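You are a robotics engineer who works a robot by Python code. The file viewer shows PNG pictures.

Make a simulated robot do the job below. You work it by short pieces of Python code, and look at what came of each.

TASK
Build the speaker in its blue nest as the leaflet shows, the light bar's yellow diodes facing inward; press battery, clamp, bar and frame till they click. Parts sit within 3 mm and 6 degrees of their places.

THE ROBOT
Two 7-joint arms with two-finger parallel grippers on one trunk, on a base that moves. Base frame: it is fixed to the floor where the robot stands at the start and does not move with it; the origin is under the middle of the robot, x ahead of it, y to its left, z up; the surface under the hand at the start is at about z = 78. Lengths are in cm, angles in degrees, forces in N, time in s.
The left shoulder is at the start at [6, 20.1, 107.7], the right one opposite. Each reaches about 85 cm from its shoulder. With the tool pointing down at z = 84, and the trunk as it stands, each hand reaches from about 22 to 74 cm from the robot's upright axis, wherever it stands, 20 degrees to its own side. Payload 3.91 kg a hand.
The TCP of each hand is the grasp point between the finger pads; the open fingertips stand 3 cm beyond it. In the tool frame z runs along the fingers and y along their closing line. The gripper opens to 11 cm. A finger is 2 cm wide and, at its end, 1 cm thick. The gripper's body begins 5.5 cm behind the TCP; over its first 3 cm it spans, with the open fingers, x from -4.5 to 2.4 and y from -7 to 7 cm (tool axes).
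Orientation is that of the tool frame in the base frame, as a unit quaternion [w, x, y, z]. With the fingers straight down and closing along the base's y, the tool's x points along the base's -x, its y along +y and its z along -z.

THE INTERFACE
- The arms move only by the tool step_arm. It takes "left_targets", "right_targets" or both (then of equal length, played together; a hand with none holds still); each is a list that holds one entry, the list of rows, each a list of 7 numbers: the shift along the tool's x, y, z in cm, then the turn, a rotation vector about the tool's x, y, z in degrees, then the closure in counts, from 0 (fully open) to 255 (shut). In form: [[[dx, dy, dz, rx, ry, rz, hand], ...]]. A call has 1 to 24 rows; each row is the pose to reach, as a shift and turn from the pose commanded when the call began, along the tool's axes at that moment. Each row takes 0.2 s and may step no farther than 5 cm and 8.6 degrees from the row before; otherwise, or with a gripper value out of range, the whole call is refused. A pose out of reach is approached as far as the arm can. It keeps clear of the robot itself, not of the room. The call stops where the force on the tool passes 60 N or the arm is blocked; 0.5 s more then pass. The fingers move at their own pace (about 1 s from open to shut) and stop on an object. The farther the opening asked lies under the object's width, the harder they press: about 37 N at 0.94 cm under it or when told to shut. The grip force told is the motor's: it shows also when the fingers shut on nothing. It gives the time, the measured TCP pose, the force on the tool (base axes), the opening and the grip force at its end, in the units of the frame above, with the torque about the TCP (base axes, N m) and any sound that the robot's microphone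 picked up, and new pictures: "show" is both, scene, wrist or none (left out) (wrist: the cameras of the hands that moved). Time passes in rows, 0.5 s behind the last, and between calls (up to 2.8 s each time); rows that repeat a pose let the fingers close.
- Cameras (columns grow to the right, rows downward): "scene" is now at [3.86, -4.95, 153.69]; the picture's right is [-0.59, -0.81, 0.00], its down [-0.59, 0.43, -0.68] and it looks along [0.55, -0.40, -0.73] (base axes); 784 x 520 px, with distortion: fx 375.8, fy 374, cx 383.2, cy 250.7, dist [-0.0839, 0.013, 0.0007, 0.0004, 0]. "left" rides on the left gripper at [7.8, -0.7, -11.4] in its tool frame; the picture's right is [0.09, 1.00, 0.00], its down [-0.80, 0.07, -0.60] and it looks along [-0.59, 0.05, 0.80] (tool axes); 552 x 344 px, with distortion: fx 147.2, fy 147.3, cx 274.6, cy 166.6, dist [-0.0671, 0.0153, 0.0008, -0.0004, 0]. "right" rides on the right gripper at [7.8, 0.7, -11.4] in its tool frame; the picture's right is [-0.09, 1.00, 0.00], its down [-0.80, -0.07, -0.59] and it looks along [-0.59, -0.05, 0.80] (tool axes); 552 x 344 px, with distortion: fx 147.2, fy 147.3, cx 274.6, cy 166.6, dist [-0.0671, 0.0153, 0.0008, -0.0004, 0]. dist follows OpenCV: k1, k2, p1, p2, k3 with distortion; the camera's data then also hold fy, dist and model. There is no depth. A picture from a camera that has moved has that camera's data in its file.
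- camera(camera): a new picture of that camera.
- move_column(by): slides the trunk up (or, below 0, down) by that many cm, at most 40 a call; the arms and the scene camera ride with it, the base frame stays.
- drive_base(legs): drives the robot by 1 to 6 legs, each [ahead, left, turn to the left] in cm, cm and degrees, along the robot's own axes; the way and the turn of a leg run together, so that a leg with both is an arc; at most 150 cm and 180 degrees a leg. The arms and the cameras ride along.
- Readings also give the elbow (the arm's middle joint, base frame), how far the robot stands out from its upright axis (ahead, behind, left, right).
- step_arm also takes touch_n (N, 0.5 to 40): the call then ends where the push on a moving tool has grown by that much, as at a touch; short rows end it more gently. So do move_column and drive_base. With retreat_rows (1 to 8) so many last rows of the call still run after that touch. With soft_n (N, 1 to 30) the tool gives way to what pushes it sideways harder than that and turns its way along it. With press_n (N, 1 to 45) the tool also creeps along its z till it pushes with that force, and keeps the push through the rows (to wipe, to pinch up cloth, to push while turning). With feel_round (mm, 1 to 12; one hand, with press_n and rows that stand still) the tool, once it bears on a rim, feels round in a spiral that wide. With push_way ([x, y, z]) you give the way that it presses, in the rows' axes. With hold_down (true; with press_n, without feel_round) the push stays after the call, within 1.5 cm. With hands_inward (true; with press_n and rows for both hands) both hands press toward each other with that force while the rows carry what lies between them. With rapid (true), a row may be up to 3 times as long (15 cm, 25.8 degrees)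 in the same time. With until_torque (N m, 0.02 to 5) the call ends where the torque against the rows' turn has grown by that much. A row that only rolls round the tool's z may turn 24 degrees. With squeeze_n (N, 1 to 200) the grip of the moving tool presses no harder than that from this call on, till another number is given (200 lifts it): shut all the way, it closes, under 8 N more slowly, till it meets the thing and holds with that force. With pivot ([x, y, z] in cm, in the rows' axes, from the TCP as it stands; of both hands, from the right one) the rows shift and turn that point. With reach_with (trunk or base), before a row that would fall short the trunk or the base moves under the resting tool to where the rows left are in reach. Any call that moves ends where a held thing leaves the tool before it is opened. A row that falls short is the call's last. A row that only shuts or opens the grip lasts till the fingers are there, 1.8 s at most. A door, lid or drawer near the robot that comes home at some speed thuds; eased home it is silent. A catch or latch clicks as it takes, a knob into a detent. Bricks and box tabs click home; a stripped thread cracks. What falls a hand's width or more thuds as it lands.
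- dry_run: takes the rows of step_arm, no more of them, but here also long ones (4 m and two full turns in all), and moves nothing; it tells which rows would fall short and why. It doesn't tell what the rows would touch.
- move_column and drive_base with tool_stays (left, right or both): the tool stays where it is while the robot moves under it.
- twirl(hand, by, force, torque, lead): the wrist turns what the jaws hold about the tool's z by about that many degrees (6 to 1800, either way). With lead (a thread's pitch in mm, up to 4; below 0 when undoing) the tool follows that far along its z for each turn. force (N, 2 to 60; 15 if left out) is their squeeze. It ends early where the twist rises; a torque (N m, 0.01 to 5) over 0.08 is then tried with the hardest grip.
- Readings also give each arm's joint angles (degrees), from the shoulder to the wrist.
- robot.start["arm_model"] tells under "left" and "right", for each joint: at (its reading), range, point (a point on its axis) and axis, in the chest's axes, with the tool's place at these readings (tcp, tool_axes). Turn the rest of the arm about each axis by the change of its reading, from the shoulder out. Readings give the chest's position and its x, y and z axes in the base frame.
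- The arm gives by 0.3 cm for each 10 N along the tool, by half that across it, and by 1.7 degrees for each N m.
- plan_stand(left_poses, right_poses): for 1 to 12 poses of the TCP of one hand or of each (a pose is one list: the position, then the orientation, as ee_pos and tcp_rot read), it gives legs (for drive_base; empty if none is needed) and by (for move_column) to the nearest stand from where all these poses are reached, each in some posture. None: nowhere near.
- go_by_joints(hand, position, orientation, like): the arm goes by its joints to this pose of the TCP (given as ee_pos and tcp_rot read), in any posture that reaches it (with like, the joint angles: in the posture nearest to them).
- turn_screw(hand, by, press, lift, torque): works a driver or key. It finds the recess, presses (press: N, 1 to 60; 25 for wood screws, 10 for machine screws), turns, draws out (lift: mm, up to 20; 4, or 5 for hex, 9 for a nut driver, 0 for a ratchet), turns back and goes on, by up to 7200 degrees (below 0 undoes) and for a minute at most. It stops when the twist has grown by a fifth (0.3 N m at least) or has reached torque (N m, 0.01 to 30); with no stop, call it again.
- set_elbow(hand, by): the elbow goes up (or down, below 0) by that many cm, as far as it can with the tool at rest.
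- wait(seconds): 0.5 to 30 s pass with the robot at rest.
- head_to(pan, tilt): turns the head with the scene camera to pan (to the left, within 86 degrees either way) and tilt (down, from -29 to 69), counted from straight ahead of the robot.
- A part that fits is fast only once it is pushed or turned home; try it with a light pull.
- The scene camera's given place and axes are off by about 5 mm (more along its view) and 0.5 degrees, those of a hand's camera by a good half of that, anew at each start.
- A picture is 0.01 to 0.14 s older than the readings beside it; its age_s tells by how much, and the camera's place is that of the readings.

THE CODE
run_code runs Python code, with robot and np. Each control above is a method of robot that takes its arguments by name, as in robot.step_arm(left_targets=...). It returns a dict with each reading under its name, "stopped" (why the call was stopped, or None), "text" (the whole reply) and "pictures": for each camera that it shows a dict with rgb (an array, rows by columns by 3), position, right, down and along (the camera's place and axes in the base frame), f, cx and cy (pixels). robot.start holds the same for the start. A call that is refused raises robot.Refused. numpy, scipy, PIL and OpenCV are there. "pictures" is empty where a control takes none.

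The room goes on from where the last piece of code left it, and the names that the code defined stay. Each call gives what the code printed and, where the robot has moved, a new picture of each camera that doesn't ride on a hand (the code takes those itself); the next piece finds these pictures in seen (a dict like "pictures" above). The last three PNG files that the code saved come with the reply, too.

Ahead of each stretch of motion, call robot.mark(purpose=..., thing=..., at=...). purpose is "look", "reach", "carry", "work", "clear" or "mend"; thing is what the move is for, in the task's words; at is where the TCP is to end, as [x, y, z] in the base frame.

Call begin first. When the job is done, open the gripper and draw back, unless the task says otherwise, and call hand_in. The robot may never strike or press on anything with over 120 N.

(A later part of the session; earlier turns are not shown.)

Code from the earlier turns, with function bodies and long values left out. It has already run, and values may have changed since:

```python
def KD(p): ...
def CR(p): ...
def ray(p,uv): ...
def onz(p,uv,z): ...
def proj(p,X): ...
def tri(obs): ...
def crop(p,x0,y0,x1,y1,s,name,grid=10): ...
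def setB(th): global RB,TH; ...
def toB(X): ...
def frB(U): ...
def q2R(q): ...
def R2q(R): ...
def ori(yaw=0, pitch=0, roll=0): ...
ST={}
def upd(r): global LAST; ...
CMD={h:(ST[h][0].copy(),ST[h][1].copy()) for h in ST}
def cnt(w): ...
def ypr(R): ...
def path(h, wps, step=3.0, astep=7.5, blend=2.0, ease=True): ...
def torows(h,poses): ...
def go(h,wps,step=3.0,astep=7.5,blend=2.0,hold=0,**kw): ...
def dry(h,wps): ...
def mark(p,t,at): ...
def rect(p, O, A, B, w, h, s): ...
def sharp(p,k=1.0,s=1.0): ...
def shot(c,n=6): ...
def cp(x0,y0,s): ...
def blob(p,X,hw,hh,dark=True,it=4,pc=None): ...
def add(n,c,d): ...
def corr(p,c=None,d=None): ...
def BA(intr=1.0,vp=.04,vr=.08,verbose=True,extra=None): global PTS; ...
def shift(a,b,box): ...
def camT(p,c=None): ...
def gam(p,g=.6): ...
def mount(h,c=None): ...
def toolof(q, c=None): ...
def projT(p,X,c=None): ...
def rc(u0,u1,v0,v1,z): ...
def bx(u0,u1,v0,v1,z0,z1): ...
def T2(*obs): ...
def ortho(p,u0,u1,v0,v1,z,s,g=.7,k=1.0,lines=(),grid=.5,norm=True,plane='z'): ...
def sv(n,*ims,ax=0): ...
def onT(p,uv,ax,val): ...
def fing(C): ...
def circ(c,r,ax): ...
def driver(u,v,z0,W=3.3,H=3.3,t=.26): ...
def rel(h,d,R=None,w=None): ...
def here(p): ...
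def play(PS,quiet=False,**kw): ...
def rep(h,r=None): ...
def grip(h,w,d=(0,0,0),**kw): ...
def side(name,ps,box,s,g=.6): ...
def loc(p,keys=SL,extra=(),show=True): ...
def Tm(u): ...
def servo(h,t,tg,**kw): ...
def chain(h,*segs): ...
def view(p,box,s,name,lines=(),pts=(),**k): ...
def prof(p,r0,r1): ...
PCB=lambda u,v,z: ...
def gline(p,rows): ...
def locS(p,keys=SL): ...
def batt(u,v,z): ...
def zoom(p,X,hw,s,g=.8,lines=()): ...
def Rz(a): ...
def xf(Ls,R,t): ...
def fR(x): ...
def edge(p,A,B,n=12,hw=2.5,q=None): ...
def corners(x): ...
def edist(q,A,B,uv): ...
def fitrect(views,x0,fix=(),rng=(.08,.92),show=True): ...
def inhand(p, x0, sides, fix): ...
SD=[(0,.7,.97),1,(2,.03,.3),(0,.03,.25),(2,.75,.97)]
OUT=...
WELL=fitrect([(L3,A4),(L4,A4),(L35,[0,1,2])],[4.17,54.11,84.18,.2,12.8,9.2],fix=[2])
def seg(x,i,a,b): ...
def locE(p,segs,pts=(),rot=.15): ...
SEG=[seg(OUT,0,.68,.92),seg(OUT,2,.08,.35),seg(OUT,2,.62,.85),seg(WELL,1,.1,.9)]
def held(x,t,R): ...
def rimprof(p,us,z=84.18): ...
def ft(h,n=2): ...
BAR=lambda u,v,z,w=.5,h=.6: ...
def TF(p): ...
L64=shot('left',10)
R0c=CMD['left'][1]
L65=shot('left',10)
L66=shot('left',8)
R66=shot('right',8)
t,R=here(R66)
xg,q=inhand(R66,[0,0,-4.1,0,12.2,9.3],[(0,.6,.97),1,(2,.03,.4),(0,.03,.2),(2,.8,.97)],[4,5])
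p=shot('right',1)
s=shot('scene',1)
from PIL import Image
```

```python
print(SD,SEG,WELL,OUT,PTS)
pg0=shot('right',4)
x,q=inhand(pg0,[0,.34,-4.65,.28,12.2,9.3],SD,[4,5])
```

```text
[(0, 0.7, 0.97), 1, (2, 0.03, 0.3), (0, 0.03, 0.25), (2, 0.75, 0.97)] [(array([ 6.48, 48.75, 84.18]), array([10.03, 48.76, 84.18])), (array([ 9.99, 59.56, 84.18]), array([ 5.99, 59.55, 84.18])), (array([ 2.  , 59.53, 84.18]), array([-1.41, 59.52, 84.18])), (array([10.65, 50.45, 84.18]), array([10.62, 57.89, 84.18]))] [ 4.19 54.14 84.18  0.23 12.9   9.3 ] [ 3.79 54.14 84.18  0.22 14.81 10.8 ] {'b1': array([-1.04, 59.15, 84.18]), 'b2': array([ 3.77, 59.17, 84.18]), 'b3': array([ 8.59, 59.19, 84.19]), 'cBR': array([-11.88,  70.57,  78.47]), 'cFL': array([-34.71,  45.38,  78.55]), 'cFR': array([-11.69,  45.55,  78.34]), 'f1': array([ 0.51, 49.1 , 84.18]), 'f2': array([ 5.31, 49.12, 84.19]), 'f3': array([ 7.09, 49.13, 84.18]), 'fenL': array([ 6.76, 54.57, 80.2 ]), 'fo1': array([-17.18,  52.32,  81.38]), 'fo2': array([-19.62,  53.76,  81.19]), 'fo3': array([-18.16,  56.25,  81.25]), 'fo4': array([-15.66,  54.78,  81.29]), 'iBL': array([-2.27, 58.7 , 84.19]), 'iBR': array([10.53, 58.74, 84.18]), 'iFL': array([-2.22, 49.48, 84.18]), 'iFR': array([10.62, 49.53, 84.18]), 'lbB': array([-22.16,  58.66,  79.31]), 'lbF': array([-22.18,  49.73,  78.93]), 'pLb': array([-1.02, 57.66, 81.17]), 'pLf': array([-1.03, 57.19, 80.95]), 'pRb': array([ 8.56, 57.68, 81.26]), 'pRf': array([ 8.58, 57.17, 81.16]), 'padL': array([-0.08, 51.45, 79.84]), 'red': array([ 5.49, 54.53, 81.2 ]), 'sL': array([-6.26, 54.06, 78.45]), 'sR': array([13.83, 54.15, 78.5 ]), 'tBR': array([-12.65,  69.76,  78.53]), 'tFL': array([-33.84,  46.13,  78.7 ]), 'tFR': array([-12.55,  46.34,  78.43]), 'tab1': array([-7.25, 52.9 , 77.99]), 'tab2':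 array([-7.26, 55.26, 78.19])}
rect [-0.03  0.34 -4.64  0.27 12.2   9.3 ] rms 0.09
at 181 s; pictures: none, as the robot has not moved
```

```python
mark('reach','light guide',[38.0,50.52,85.3])
r=go('right',[([38.02,50.52,85.3],ori(90.35),10.4)],step=.6,touch_n=4)
pg1=shot('right',4);here(pg1)
x,q=inhand(pg1,[0,.0,-2.75,.0,12.2,9.3],SD,[4,5])
view(pg1,(180,40,400,200),5,'a.png')
fitrect([(pg0,SD),(pg1,SD)],[37.8,50.35,82.5,.4,12.2,9.3])
```

```text
right t 182.1 pos [37.9  50.25 85.29] ypr [89.79  0.22 -0.13] F [ 0.38 -0.38  0.4 ] T [0.05 0.   0.01] open 10.34 grip 0.2 stop None
tool by camera [37.84 50.12 85.13] [89.86 -0.12  0.06] cmd [38.02 50.52 85.3 ]
rect [-0.12  0.07 -2.73  0.34 12.2   9.3 ] rms 0.12
rect [38.   50.12 85.17  0.15 12.3   7.49] rms 0.77
at 182 s; pictures: scene, a.png
```

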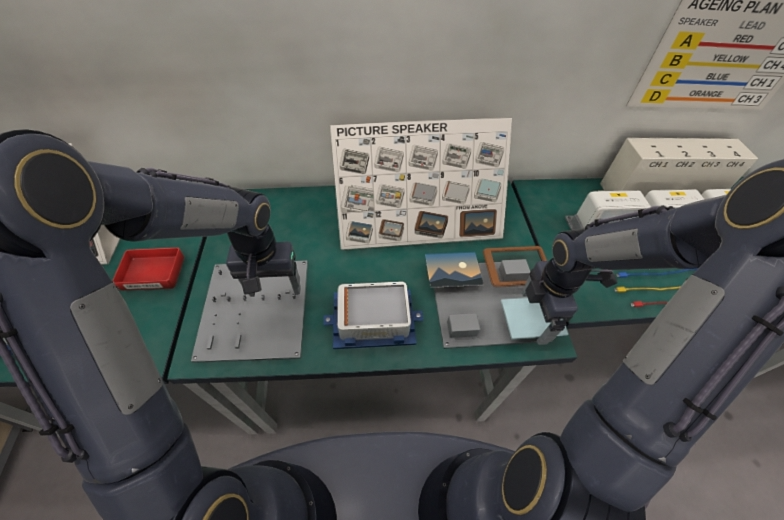

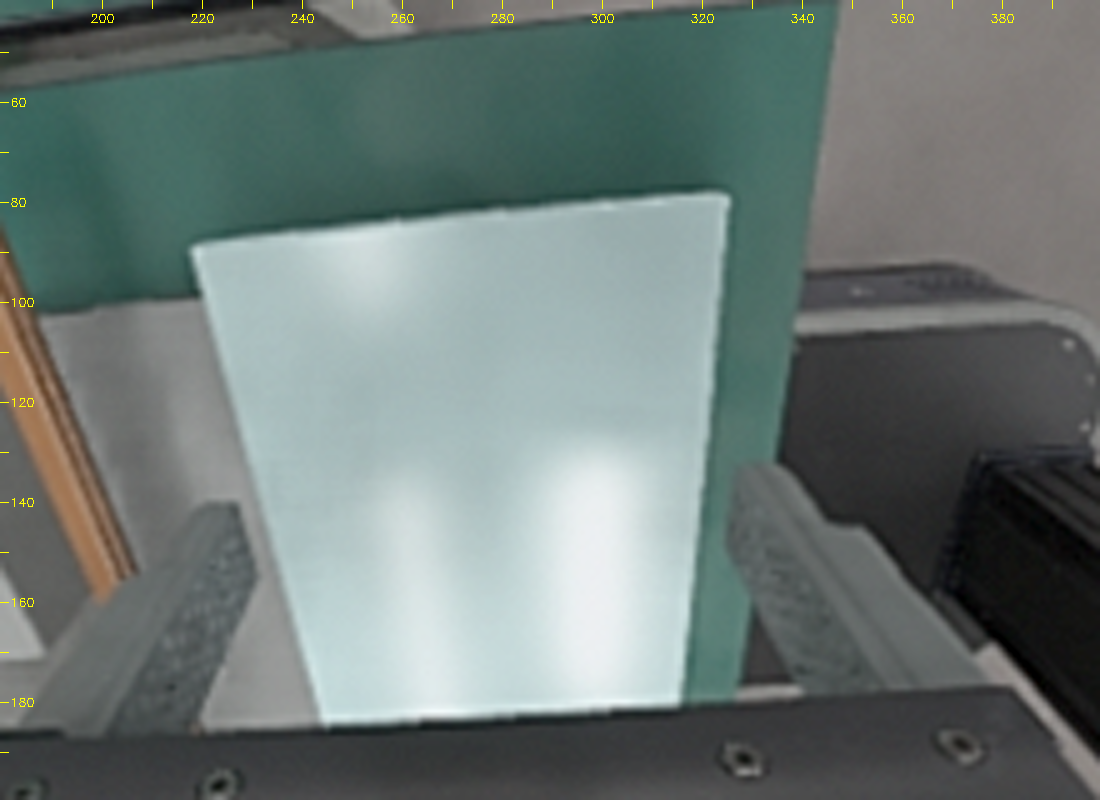

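```python
r=grip('right',8.0,squeeze_n=18)
pg2=shot('right',4);here(pg2)
x,q=inhand(pg2,[0,.0,-2.75,.0,12.2,9.3],SD,[4,5])
view(pg2,(180,40,400,200),5,'a.png')
```

```text
right t 183.3 pos [37.9  50.2  85.29] ypr [89.94  0.19  0.13] F [ 0.21 -0.24 -0.1 ] T [-0.04  0.01 -0.01] open 9.15 grip 17.8 stop None
   >> left_mean force: [-0.06, -0.16, -0.12]
   >> right_mean force: [-0.12, -0.03, 0.23]
tool by camera [37.88 50.1  85.18] [89.89  0.03  0.39] cmd [38.02 50.52 85.3 ]
rect [-0.17  0.01 -2.72  0.16 12.2   9.3 ] rms 0.1
at 183 s; pictures: scene, a.png
```

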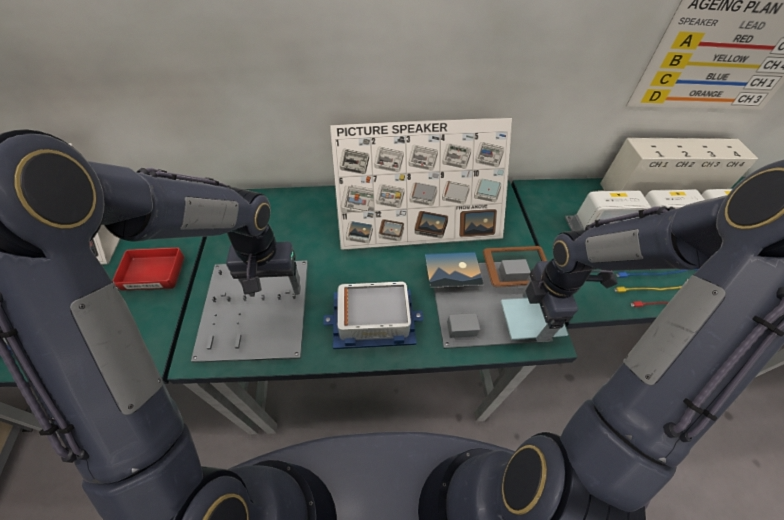

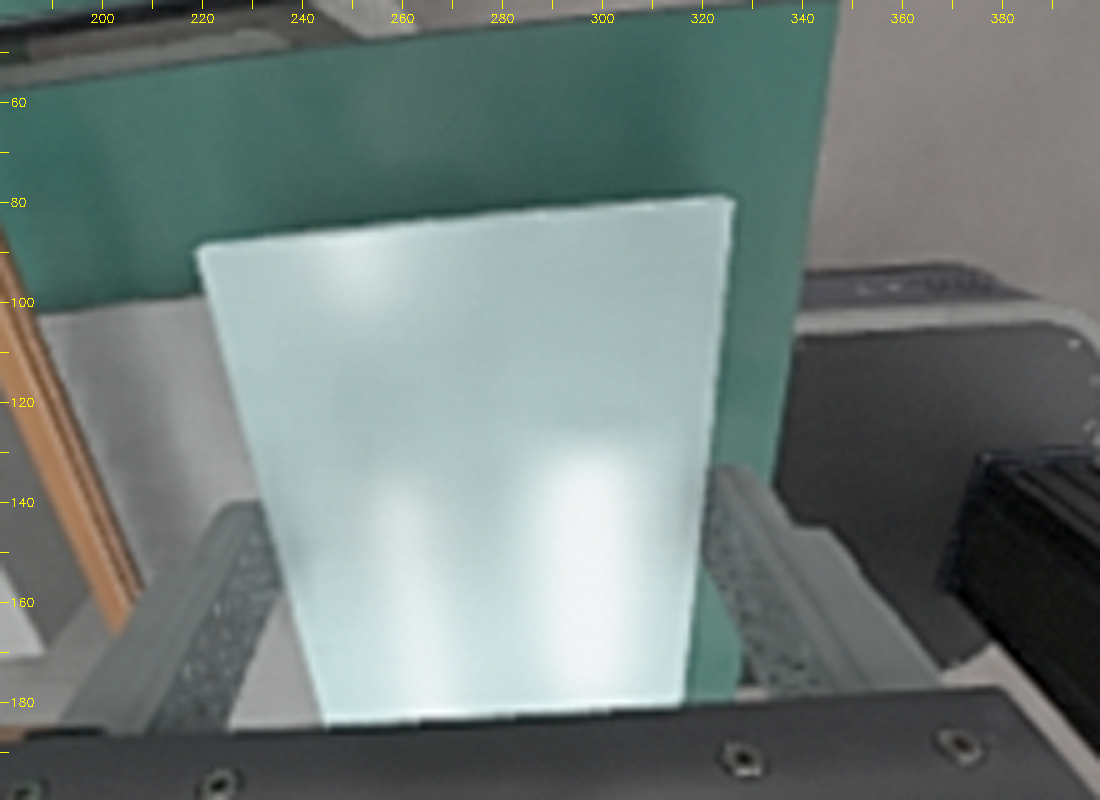

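```python
x0_,q=inhand(pg0,[-.03,.34,-4.64,.27,12.2,9.3],[0,1,2,3],[5])
view(pg0,(200,60,340,190),8,'a.png')
pl=shot('left',6)
view(pl,(30,50,230,160),6,'b.png')
x1_,q=inhand(pg0,[-.03,.34,-4.64,.27,12.0,9.3],[0,1,2,3],[5])
```

```text
rect [-0.09  0.34 -4.66  0.29 12.32  9.3 ] rms 0.09
rect [-0.09  0.34 -4.66  0.29 12.32  9.3 ] rms 0.09
at 183 s; pictures: a.png, b.png
```

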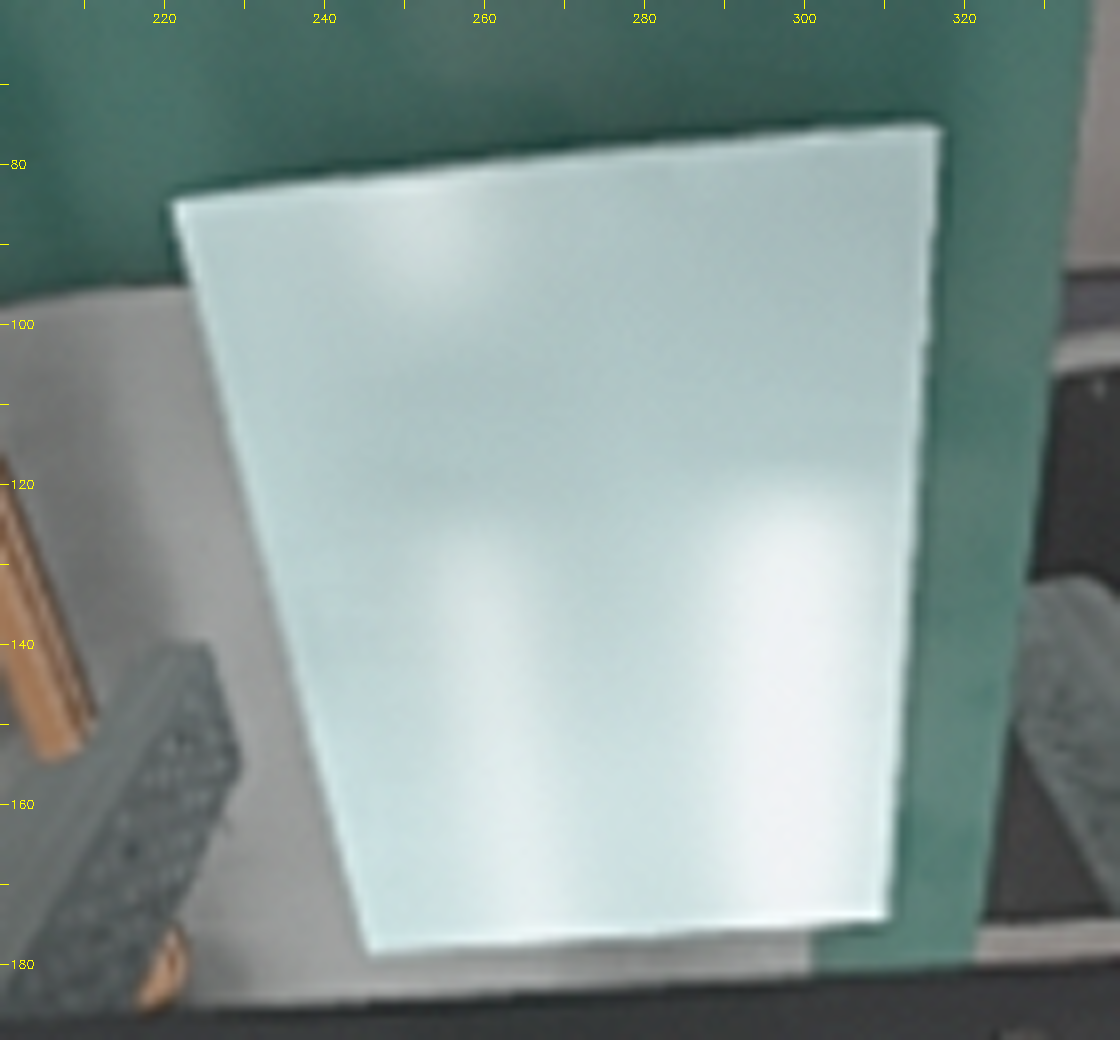

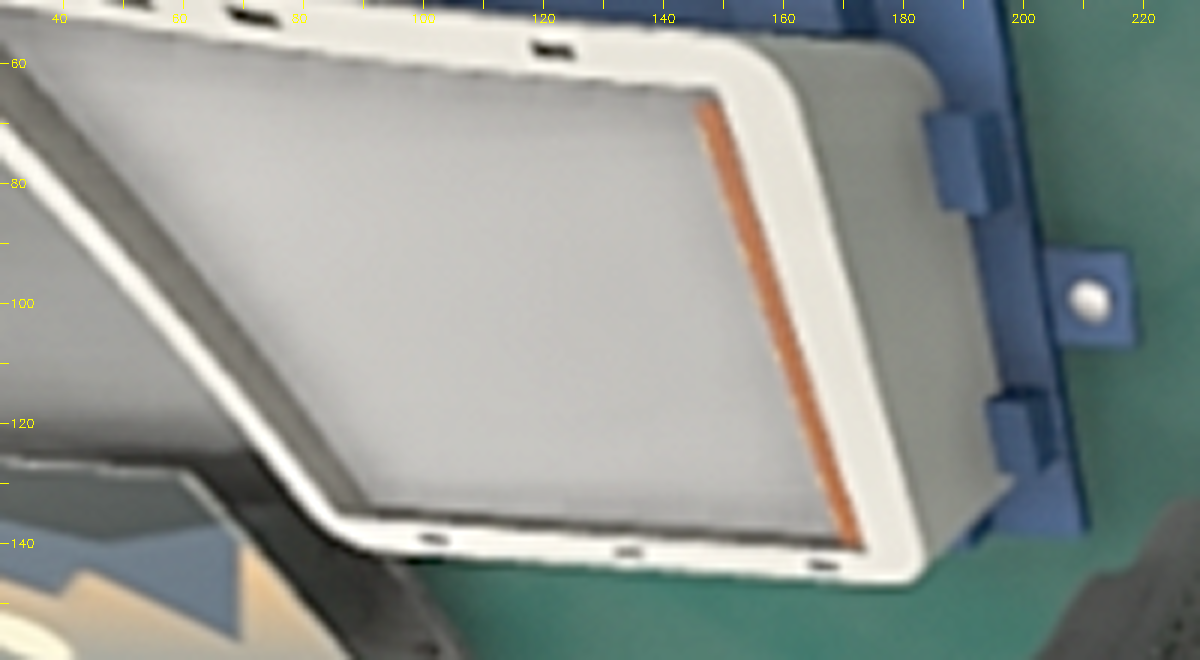

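```python
mark('carry','light guide',[5.0,54.25,87.35])
ps=chain('right',([([38.02,50.52,86.3],None,None)],dict(step=.5,ease=False)),
  ([([37.8,50.6,89.8],None,None),([5.6,54.25,89.8],ori(90.1,3),None),([4.9,54.27,88.9],None,None)],dict(step=2.6,blend=3)),
  ([([4.9,54.27,88.2],None,None)],dict(step=.3)))
r=play({'right':ps})
pg3=shot('right',4);here(pg3)
xg,q=inhand(pg3,[-.22,.0,-2.72,.1,12.3,9.3],SD,[4,5])
pl=shot('left',6)
view(pg3,(180,40,400,200),5,'a.png')
view(pl,(30,30,230,160),6,'b.png')
```

```text
right t 188.6 pos [ 4.71 54.12 88.19] ypr [89.85  2.99  0.04] F [ 0.2  -0.46 -0.2 ] T [ 0.    0.02 -0.02] open 9.15 grip 17.5 stop None
tool by camera [ 4.65 54.02 88.1 ] [89.8   2.8   0.01] cmd [ 4.9  54.27 88.2 ]
rect [-0.13 -0.01 -1.99 -0.24 12.3   9.3 ] rms 0.76
at 189 s; pictures: scene, a.png, b.png
```

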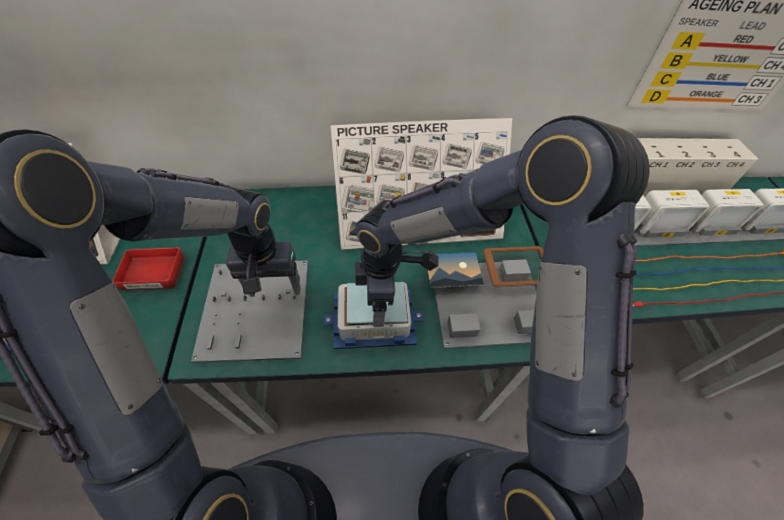

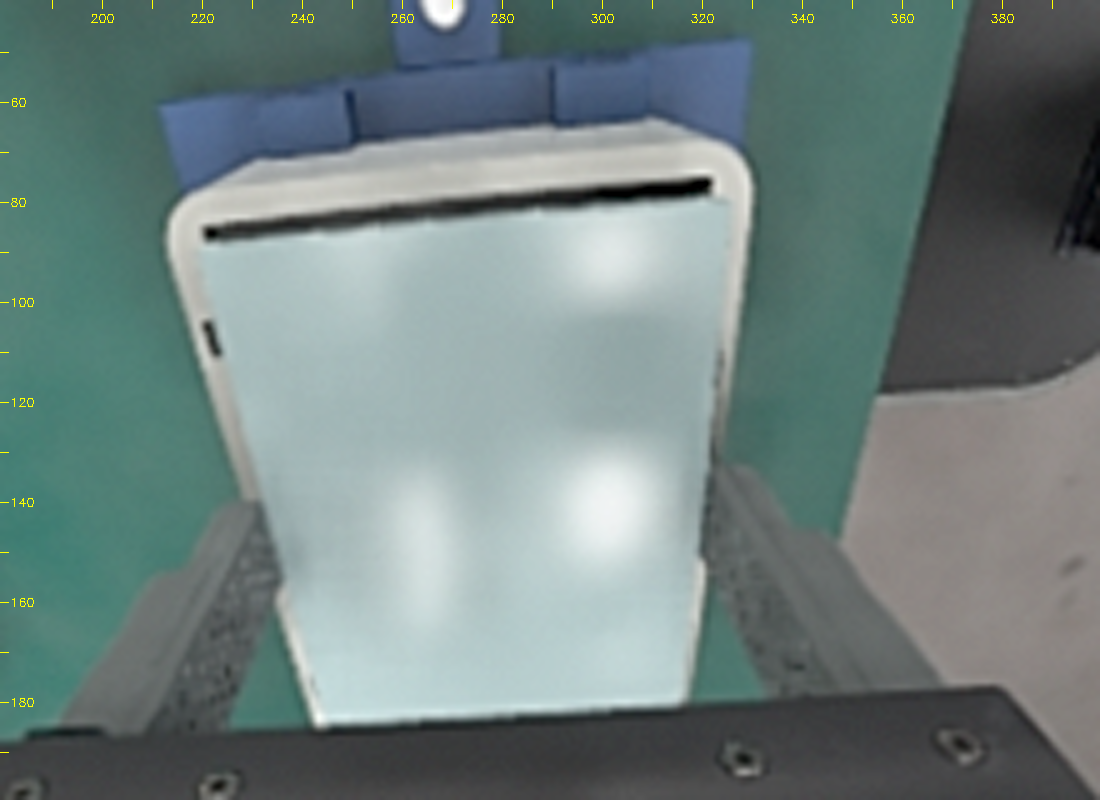

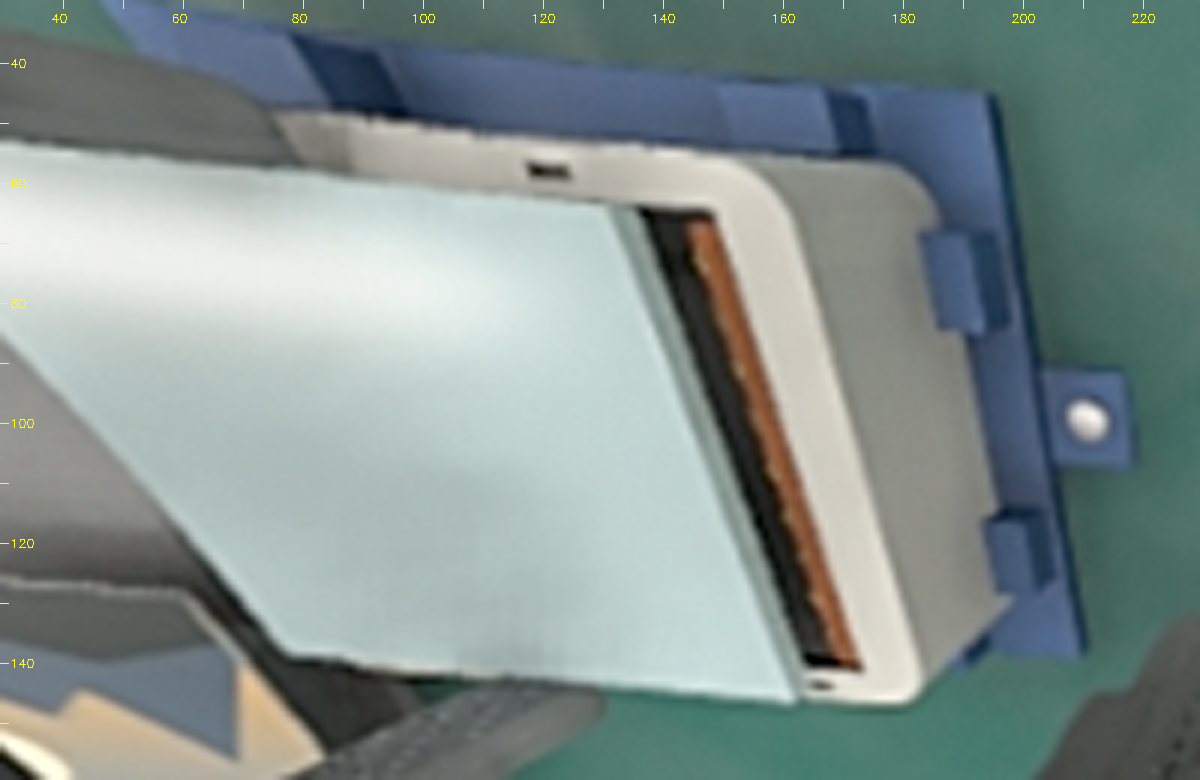

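```python
xg,q=inhand(pg2,[-.22,.0,-2.72,.1,12.3,9.3],SD,[4,5])
b=blob(pg3,PTS['b3'],.6,.26,pc=corr(pg3));print(b,proj(corr(pg3),frB(PTS['b3'])))
pg3['d']=np.zeros(6)
t,R=locE(pg3,SEG[:2]+SEG[3:],[(PTS['b3'],b)])
C=held(xg,t,R);print(C);print(corners(WELL))
view(pg3,(205,60,340,130),9,'a.png',lines=[np.r_[corners(WELL),corners(WELL)[:1]]])
loc(pl,['f1','b1'])
Cb=held(xg+[0,0,-.4,0,0,0],t,R)
view(pl,(110,50,200,160),10,'b.png',lines=[np.r_[C,C[:1]],Cb[[0,3]]])
```

```text
rect [-0.22  0.01 -2.72  0.16 12.3   9.3 ] rms 0.1
[221.94 107.25] [221.85 107.14]
locE d [-0.01 -0.   -0.01  0.01  0.01 -0.01] res [ 0.  -0.  -0.1  0.   0.  -0.1  0.   0.   0.1  0.  -0.   0.  -0. ]
tool by camera [ 4.66 54.03 88.11] [89.81  2.79  0.02] cmd [ 4.9  54.27 88.2 ]
[[-1.83 49.39 85.7 ]
 [10.45 49.39 85.1 ]
 [10.46 58.69 85.11]
 [-1.83 58.69 85.71]]
[[-2.24 49.47 84.18]
 [10.66 49.52 84.18]
 [10.62 58.82 84.18]
 [-2.28 58.77 84.18]]
loc ['f1', 'b1'] res 0.06 d [ 0.08  0.1  -0.05 -0.    0.02 -0.03]
tool by camera [-16.11  55.89  90.88] [ 0.15 -0.32  0.46] cmd [-16.  56.  91.]
at 189 s; pictures: a.png, b.png
```

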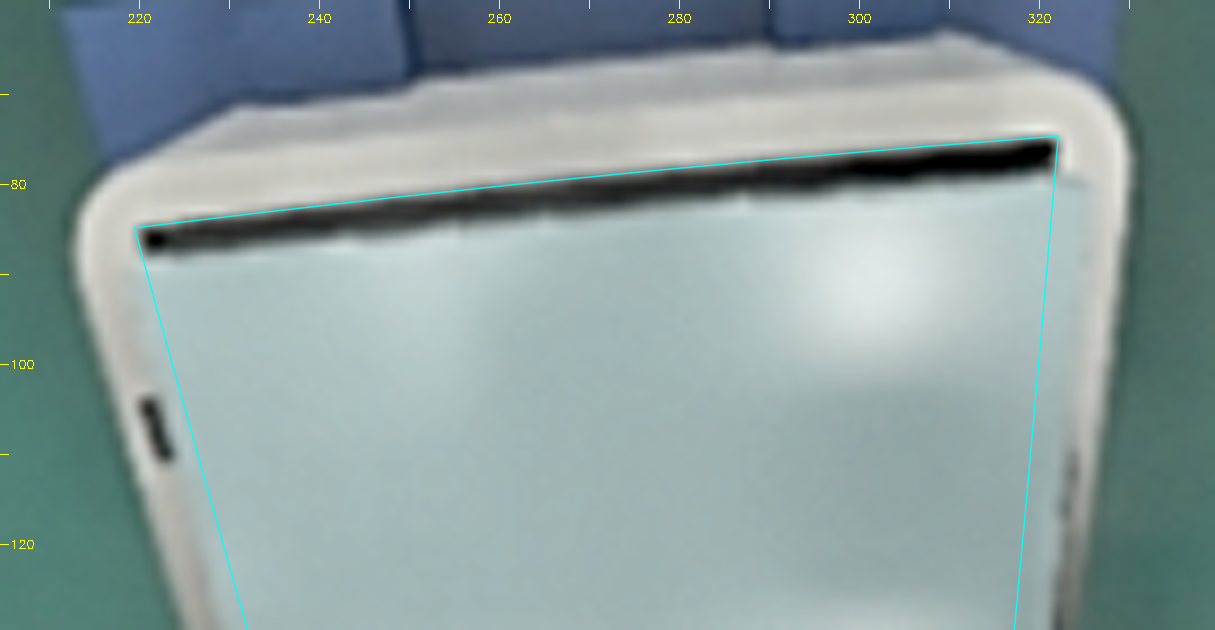

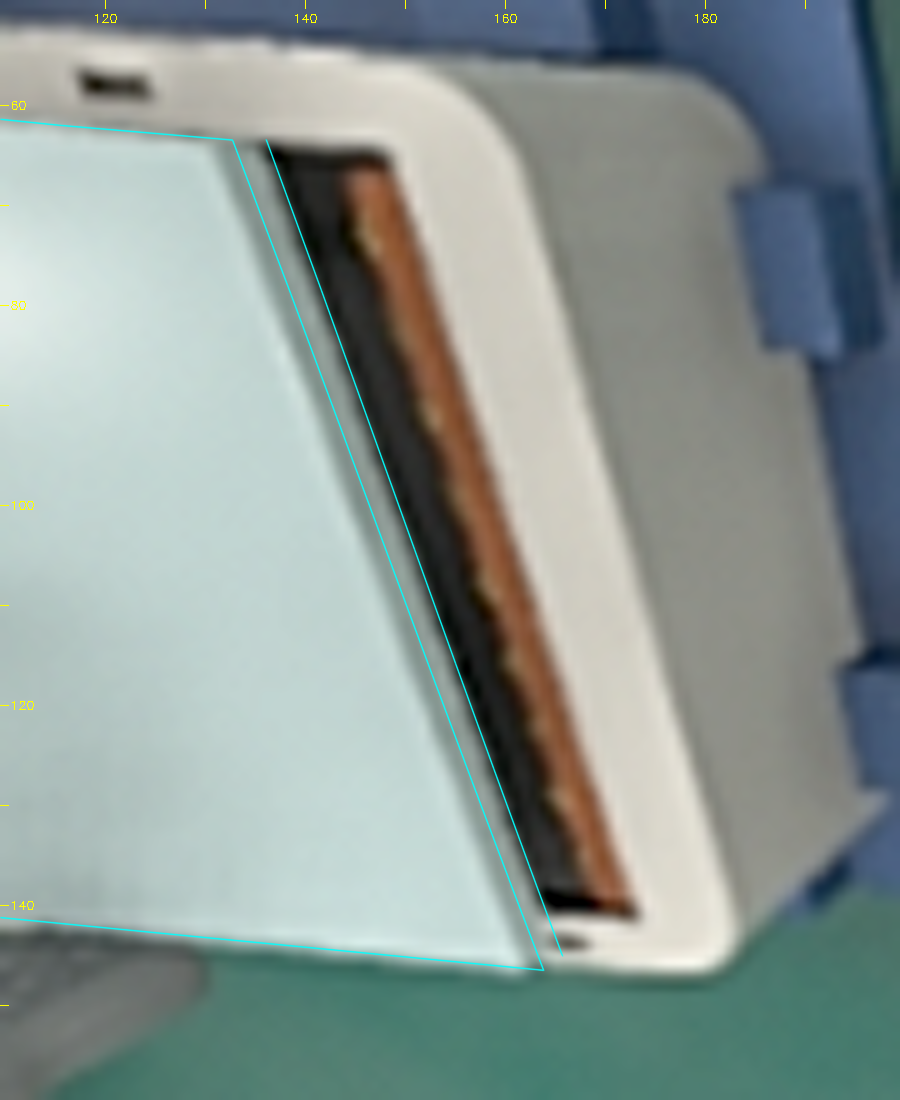

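```python
r=go('right',[([4.96,54.36,88.0],ori(90.3,3),None)],step=.1)
def look(p,x,segs=SEG[:2]+SEG[3:],keys=('b3',)):
    p['d']=np.zeros(6)
    pts=[(PTS[k],blob(p,PTS[k],.6,.26,pc=corr(p))) for k in keys]
    t,R=locE(p,segs,pts);C=held(x,t,R);print(C,'centre',C.mean(0));return t,R,C
pg4=shot('right',4);t,R,C=look(pg4,xg)
view(pg4,(205,60,340,130),9,'a.png',lines=[np.r_[corners(WELL),corners(WELL)[:1]]])
```

```text
right t 189.7 pos [ 4.85 54.26 88.1 ] ypr [89.85  2.99  0.04] F [-0.66 -0.5  -0.6 ] T [-0.01 -0.    0.  ] open 9.15 grip 18.3 stop None
locE d [-0.02 -0.11 -0.14  0.02  0.04 -0.17] res [ 0.1 -0.  -0.1  0.  -0.1 -0.2 -0.1  0.2  0.  -0.2 -0.1  0.6  0.7]
tool by camera [ 4.89 54.19 87.91] [89.93  2.72  0.1 ] cmd [ 4.96 54.36 88.  ]
[[-1.6  49.54 85.49]
 [10.69 49.56 84.9 ]
 [10.67 58.86 84.92]
 [-1.61 58.84 85.51]] centre [ 4.54 54.2  85.21]
at 190 s; pictures: scene, a.png
```

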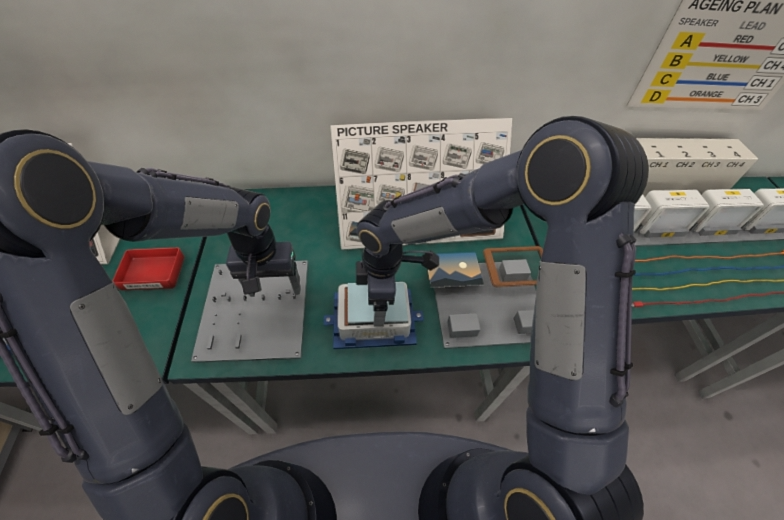

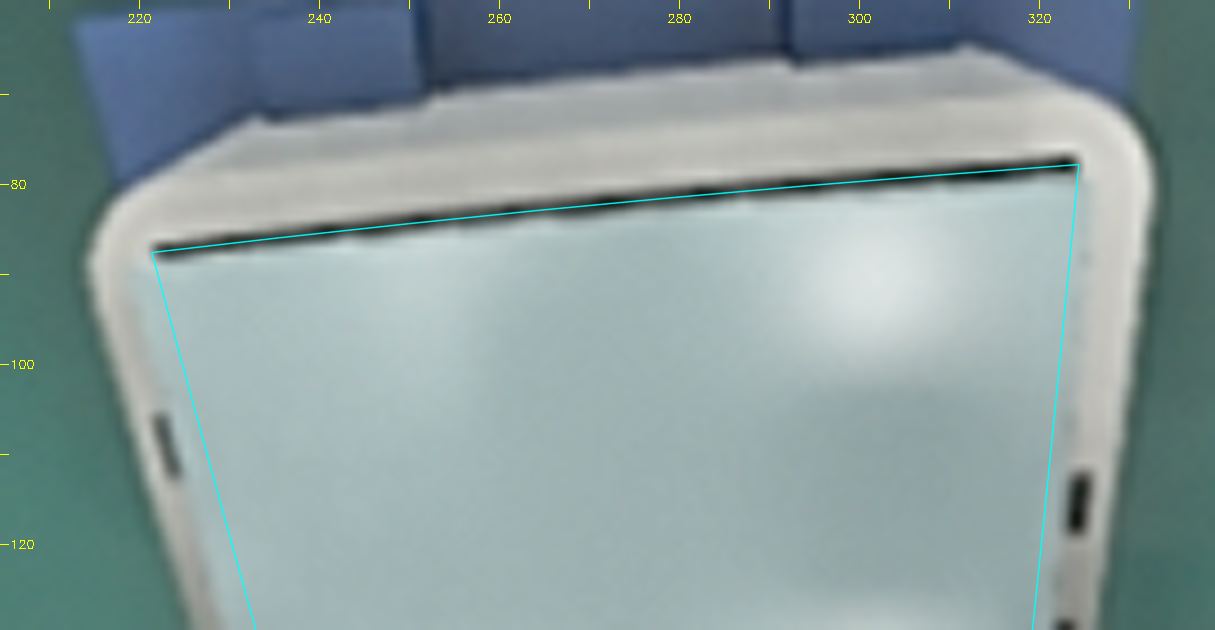

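```python
t,R,C=look(pg4,xg,SEG[:2],('f3',))
pl=shot('left',6);loc(pl,['f1','b1'])
xg2=xg+[.1,0,0,0,-.2,0]
C=held(xg2,t,R);Cb=held(xg2+[0,0,-.6,0,0,0],t,R);print(Cb)
view(pl,(110,50,200,160),10,'b.png',lines=[np.r_[C,C[:1]],Cb[[0,3]],np.r_[corners(WELL),corners(WELL)[:1]]])
view(pg4,(205,60,340,130),9,'a.png',lines=[np.r_[corners(WELL),corners(WELL)[:1]],np.r_[C,C[:1]]])
```

```text
locE d [-0.03 -0.06 -0.11  0.03  0.   -0.03] res [ 0.   0.  -0.1  0.1 -0.   0.1 -0. ]
tool by camera [ 4.83 54.2  87.92] [89.8   2.72  0.04] cmd [ 4.96 54.36 88.  ]
[[-1.67 49.57 85.51]
 [10.62 49.56 84.92]
 [10.63 58.86 84.93]
 [-1.66 58.87 85.51]] centre [ 4.48 54.21 85.22]
loc ['f1', 'b1'] res 0.1 d [ 0.08  0.1  -0.04  0.01  0.03 -0.04]
tool by camera [-16.11  55.9   90.86] [ 0.17 -0.34  0.46] cmd [-16.  56.  91.]
[[-1.49 49.57 84.9 ]
 [10.59 49.56 84.32]
 [10.6  58.86 84.33]
 [-1.49 58.87 84.91]]
at 190 s; pictures: b.png, a.png
```

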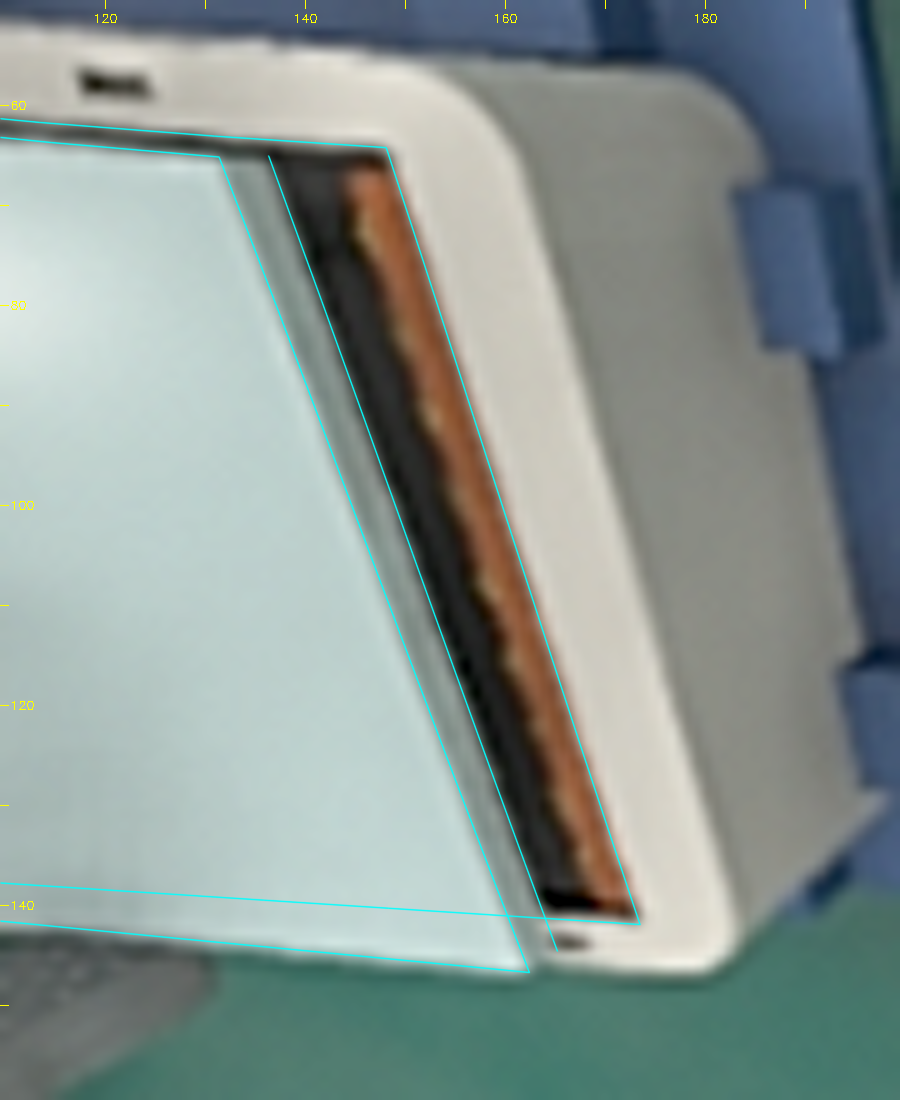

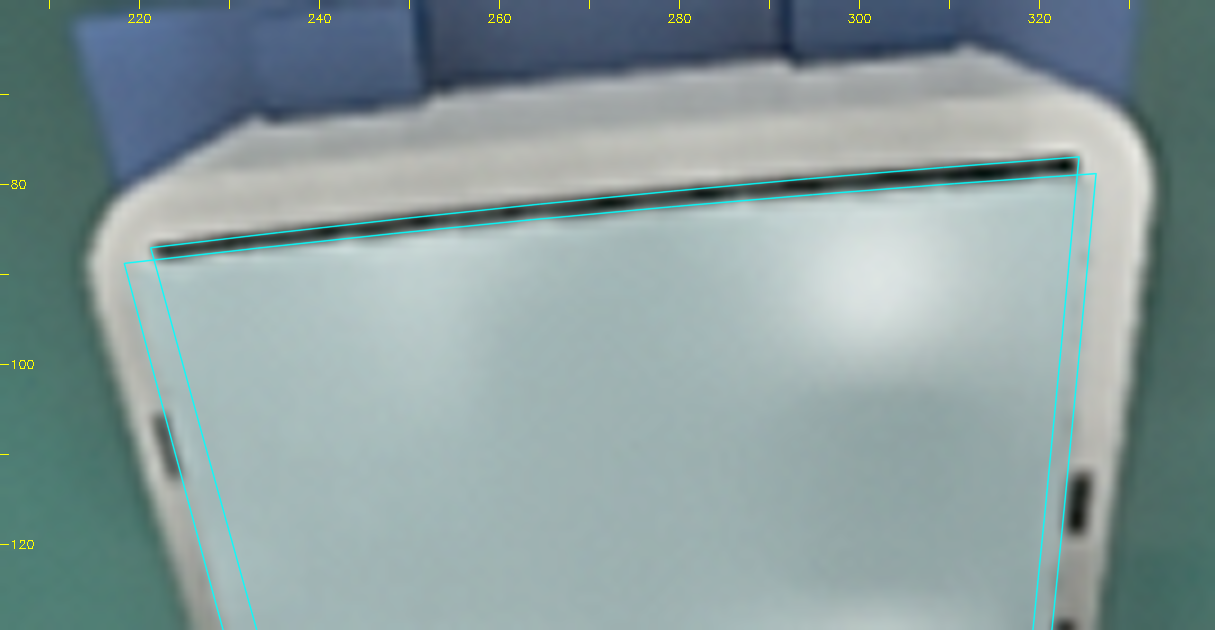

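```python
r=go('right',[([4.94,54.29,87.9],ori(90.5,3),None),([4.94,54.29,87.55],None,None)],step=.08,blend=.05,touch_n=3)
pg5=shot('right',4);t,R,C=look(pg5,xg2,SEG[:2],('f3','b3'))
Cb=held(xg2+[0,0,-.6,0,0,0],t,R);print(Cb)
pl=shot('left',6);loc(pl,['f1','b1'])
WW=np.r_[corners(WELL),corners(WELL)[:1]]
view(pl,(30,40,200,160),7,'b.png',lines=[np.r_[C,C[:1]],Cb[[0,3]]])
view(pg5,(205,60,340,130),9,'a.png')
```

```text
right t 191.3 pos [ 4.6  54.03 87.65] ypr [90.35  2.67 -0.29] F [1.3  0.01 1.2 ] T [-0.11 -0.09  0.04] open 9.15 grip 18.0 stop None
locE d [-0.02 -0.06 -0.06  0.03 -0.02  0.06] res [-0.  -0.1 -0.1  0.   0.1 -0.1  0.  -0.  -0.1]
tool by camera [ 4.74 54.   87.56] [90.24  2.53 -0.21] cmd [ 4.94 54.29 87.55]
[[-1.52 49.31 85.13]
 [10.57 49.39 84.6 ]
 [10.51 58.69 84.56]
 [-1.58 58.61 85.1 ]] centre [ 4.49 54.   84.85]
[[-1.54 49.31 84.53]
 [10.55 49.39 84.  ]
 [10.48 58.69 83.97]
 [-1.61 58.61 84.5 ]]
loc ['f1', 'b1'] res 0.07 d [ 0.14  0.14 -0.09 -0.    0.02 -0.03]
tool by camera [-16.17  55.9   90.94] [ 0.16 -0.31  0.46] cmd [-16.  56.  91.]
at 191 s; pictures: scene, b.png, a.png
```

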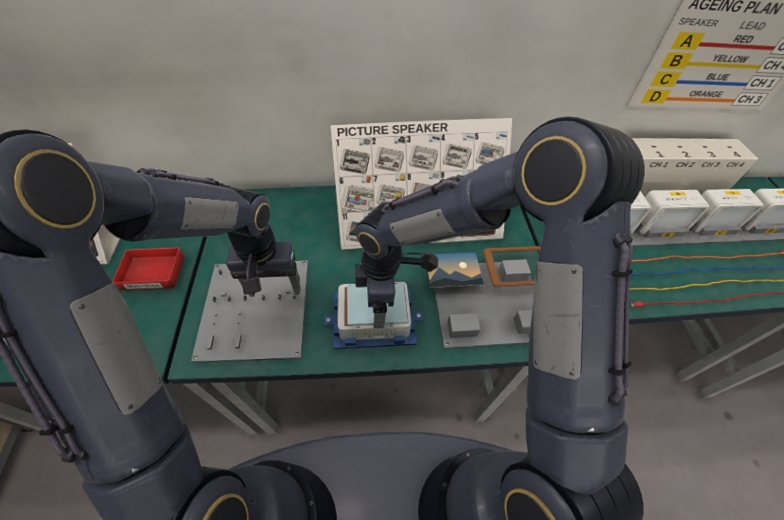

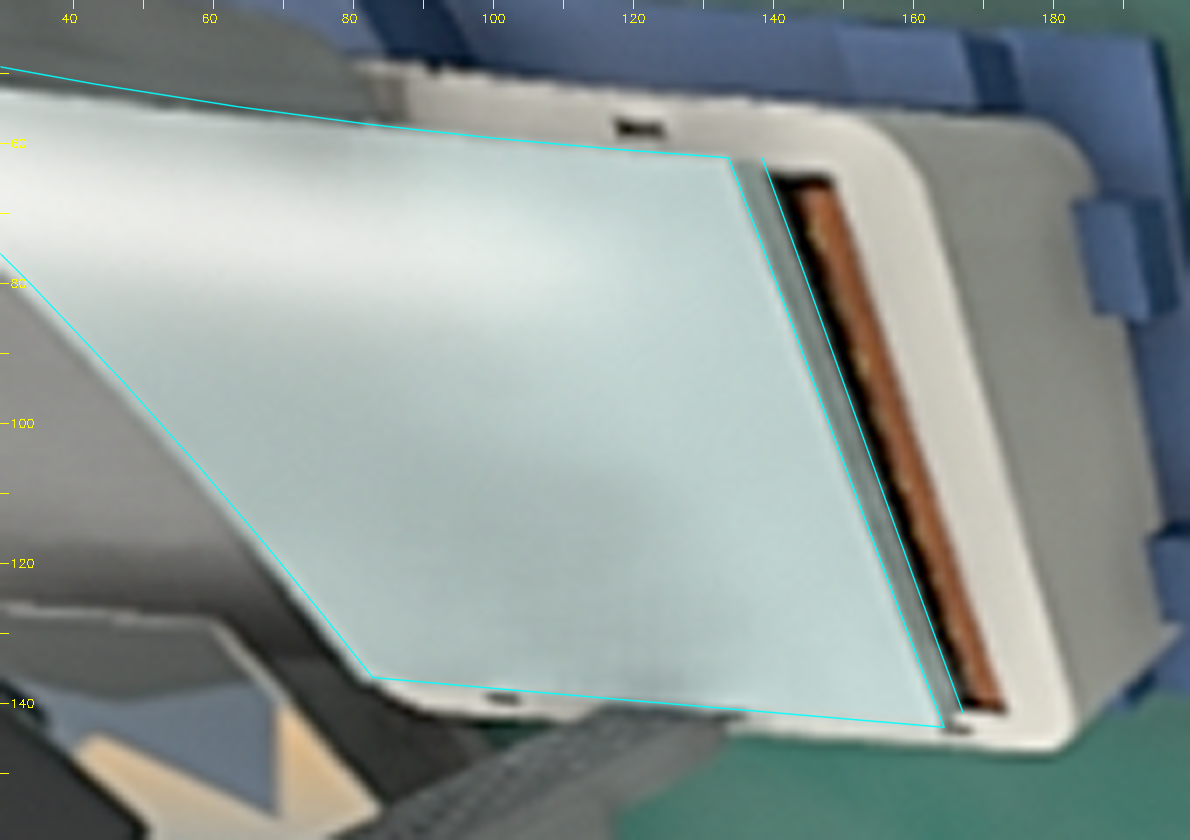

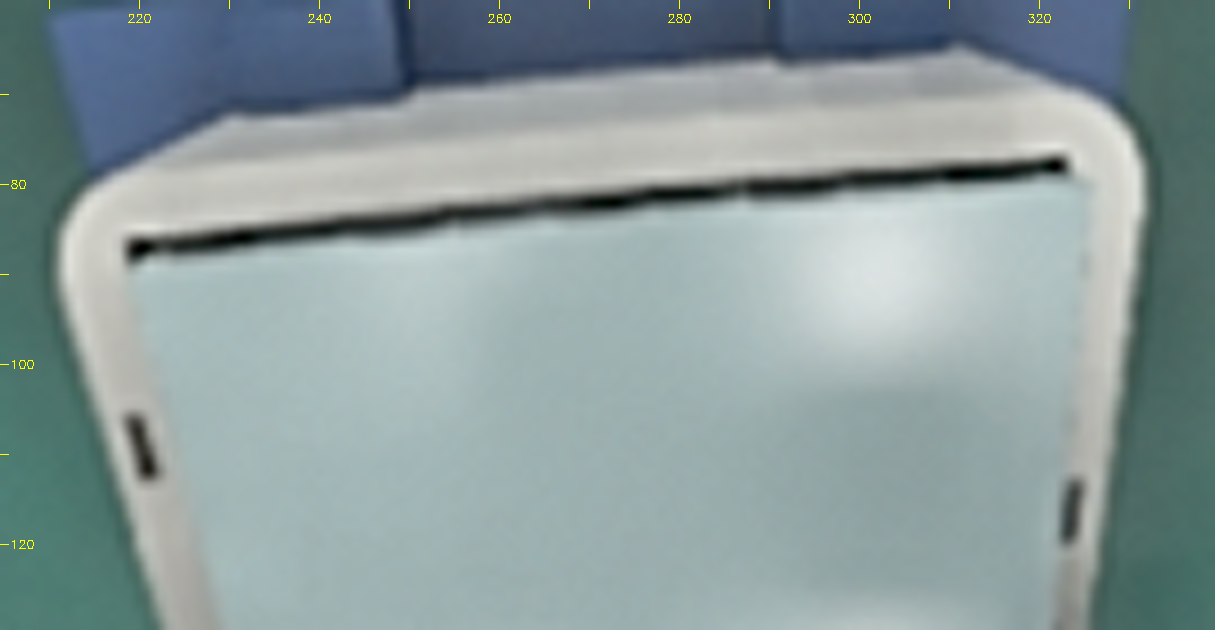

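```python
r=go('right',[([4.94,54.41,87.56],ori(90.5,3),None)],step=.04,hold=1)
def chk(x,th,keys=('f3','b3')):
    global p_,pl,t,R,C,Cb
    p_=shot('right',4);t,R,C=look(p_,x,SEG[:2],keys)
    Cb=held(x+[0,0,-th,0,0,0],t,R);print(Cb)
    pl=shot('left',6);loc(pl,['f1','b1'])
    view(pl,(30,40,200,160),7,'b.png')
    view(p_,(205,60,340,190),8,'a.png')
chk(xg2,.6)
```

```text
right t 192.6 pos [ 4.71 54.28 87.6 ] ypr [90.35  2.86 -0.16] F [ 0.16  1.16 -1.1 ] T [-0.02  0.02 -0.01] open 9.15 grip 17.8 stop None
locE d [ 0.03 -0.    0.02  0.   -0.01  0.08] res [ 0.1 -0.  -0.1  0.   0.1  0.   0.1 -0.  -0.1]
tool by camera [ 4.8  54.16 87.48] [90.25  2.73 -0.02] cmd [ 4.94 54.41 87.56]
[[-1.46 49.47 85.06]
 [10.62 49.56 84.48]
 [10.56 58.86 84.48]
 [-1.53 58.77 85.06]] centre [ 4.55 54.16 84.77]
[[-1.49 49.47 84.46]
 [10.6  49.56 83.88]
 [10.53 58.86 83.88]
 [-1.56 58.77 84.46]]
loc ['f1', 'b1'] res 0.2 d [ 0.16  0.16 -0.12 -0.07 -0.02  0.02]
tool by camera [-16.18  55.92  90.98] [ 0.09 -0.25  0.45] cmd [-16.  56.  91.]
at 193 s; pictures: scene, b.png, a.png
```

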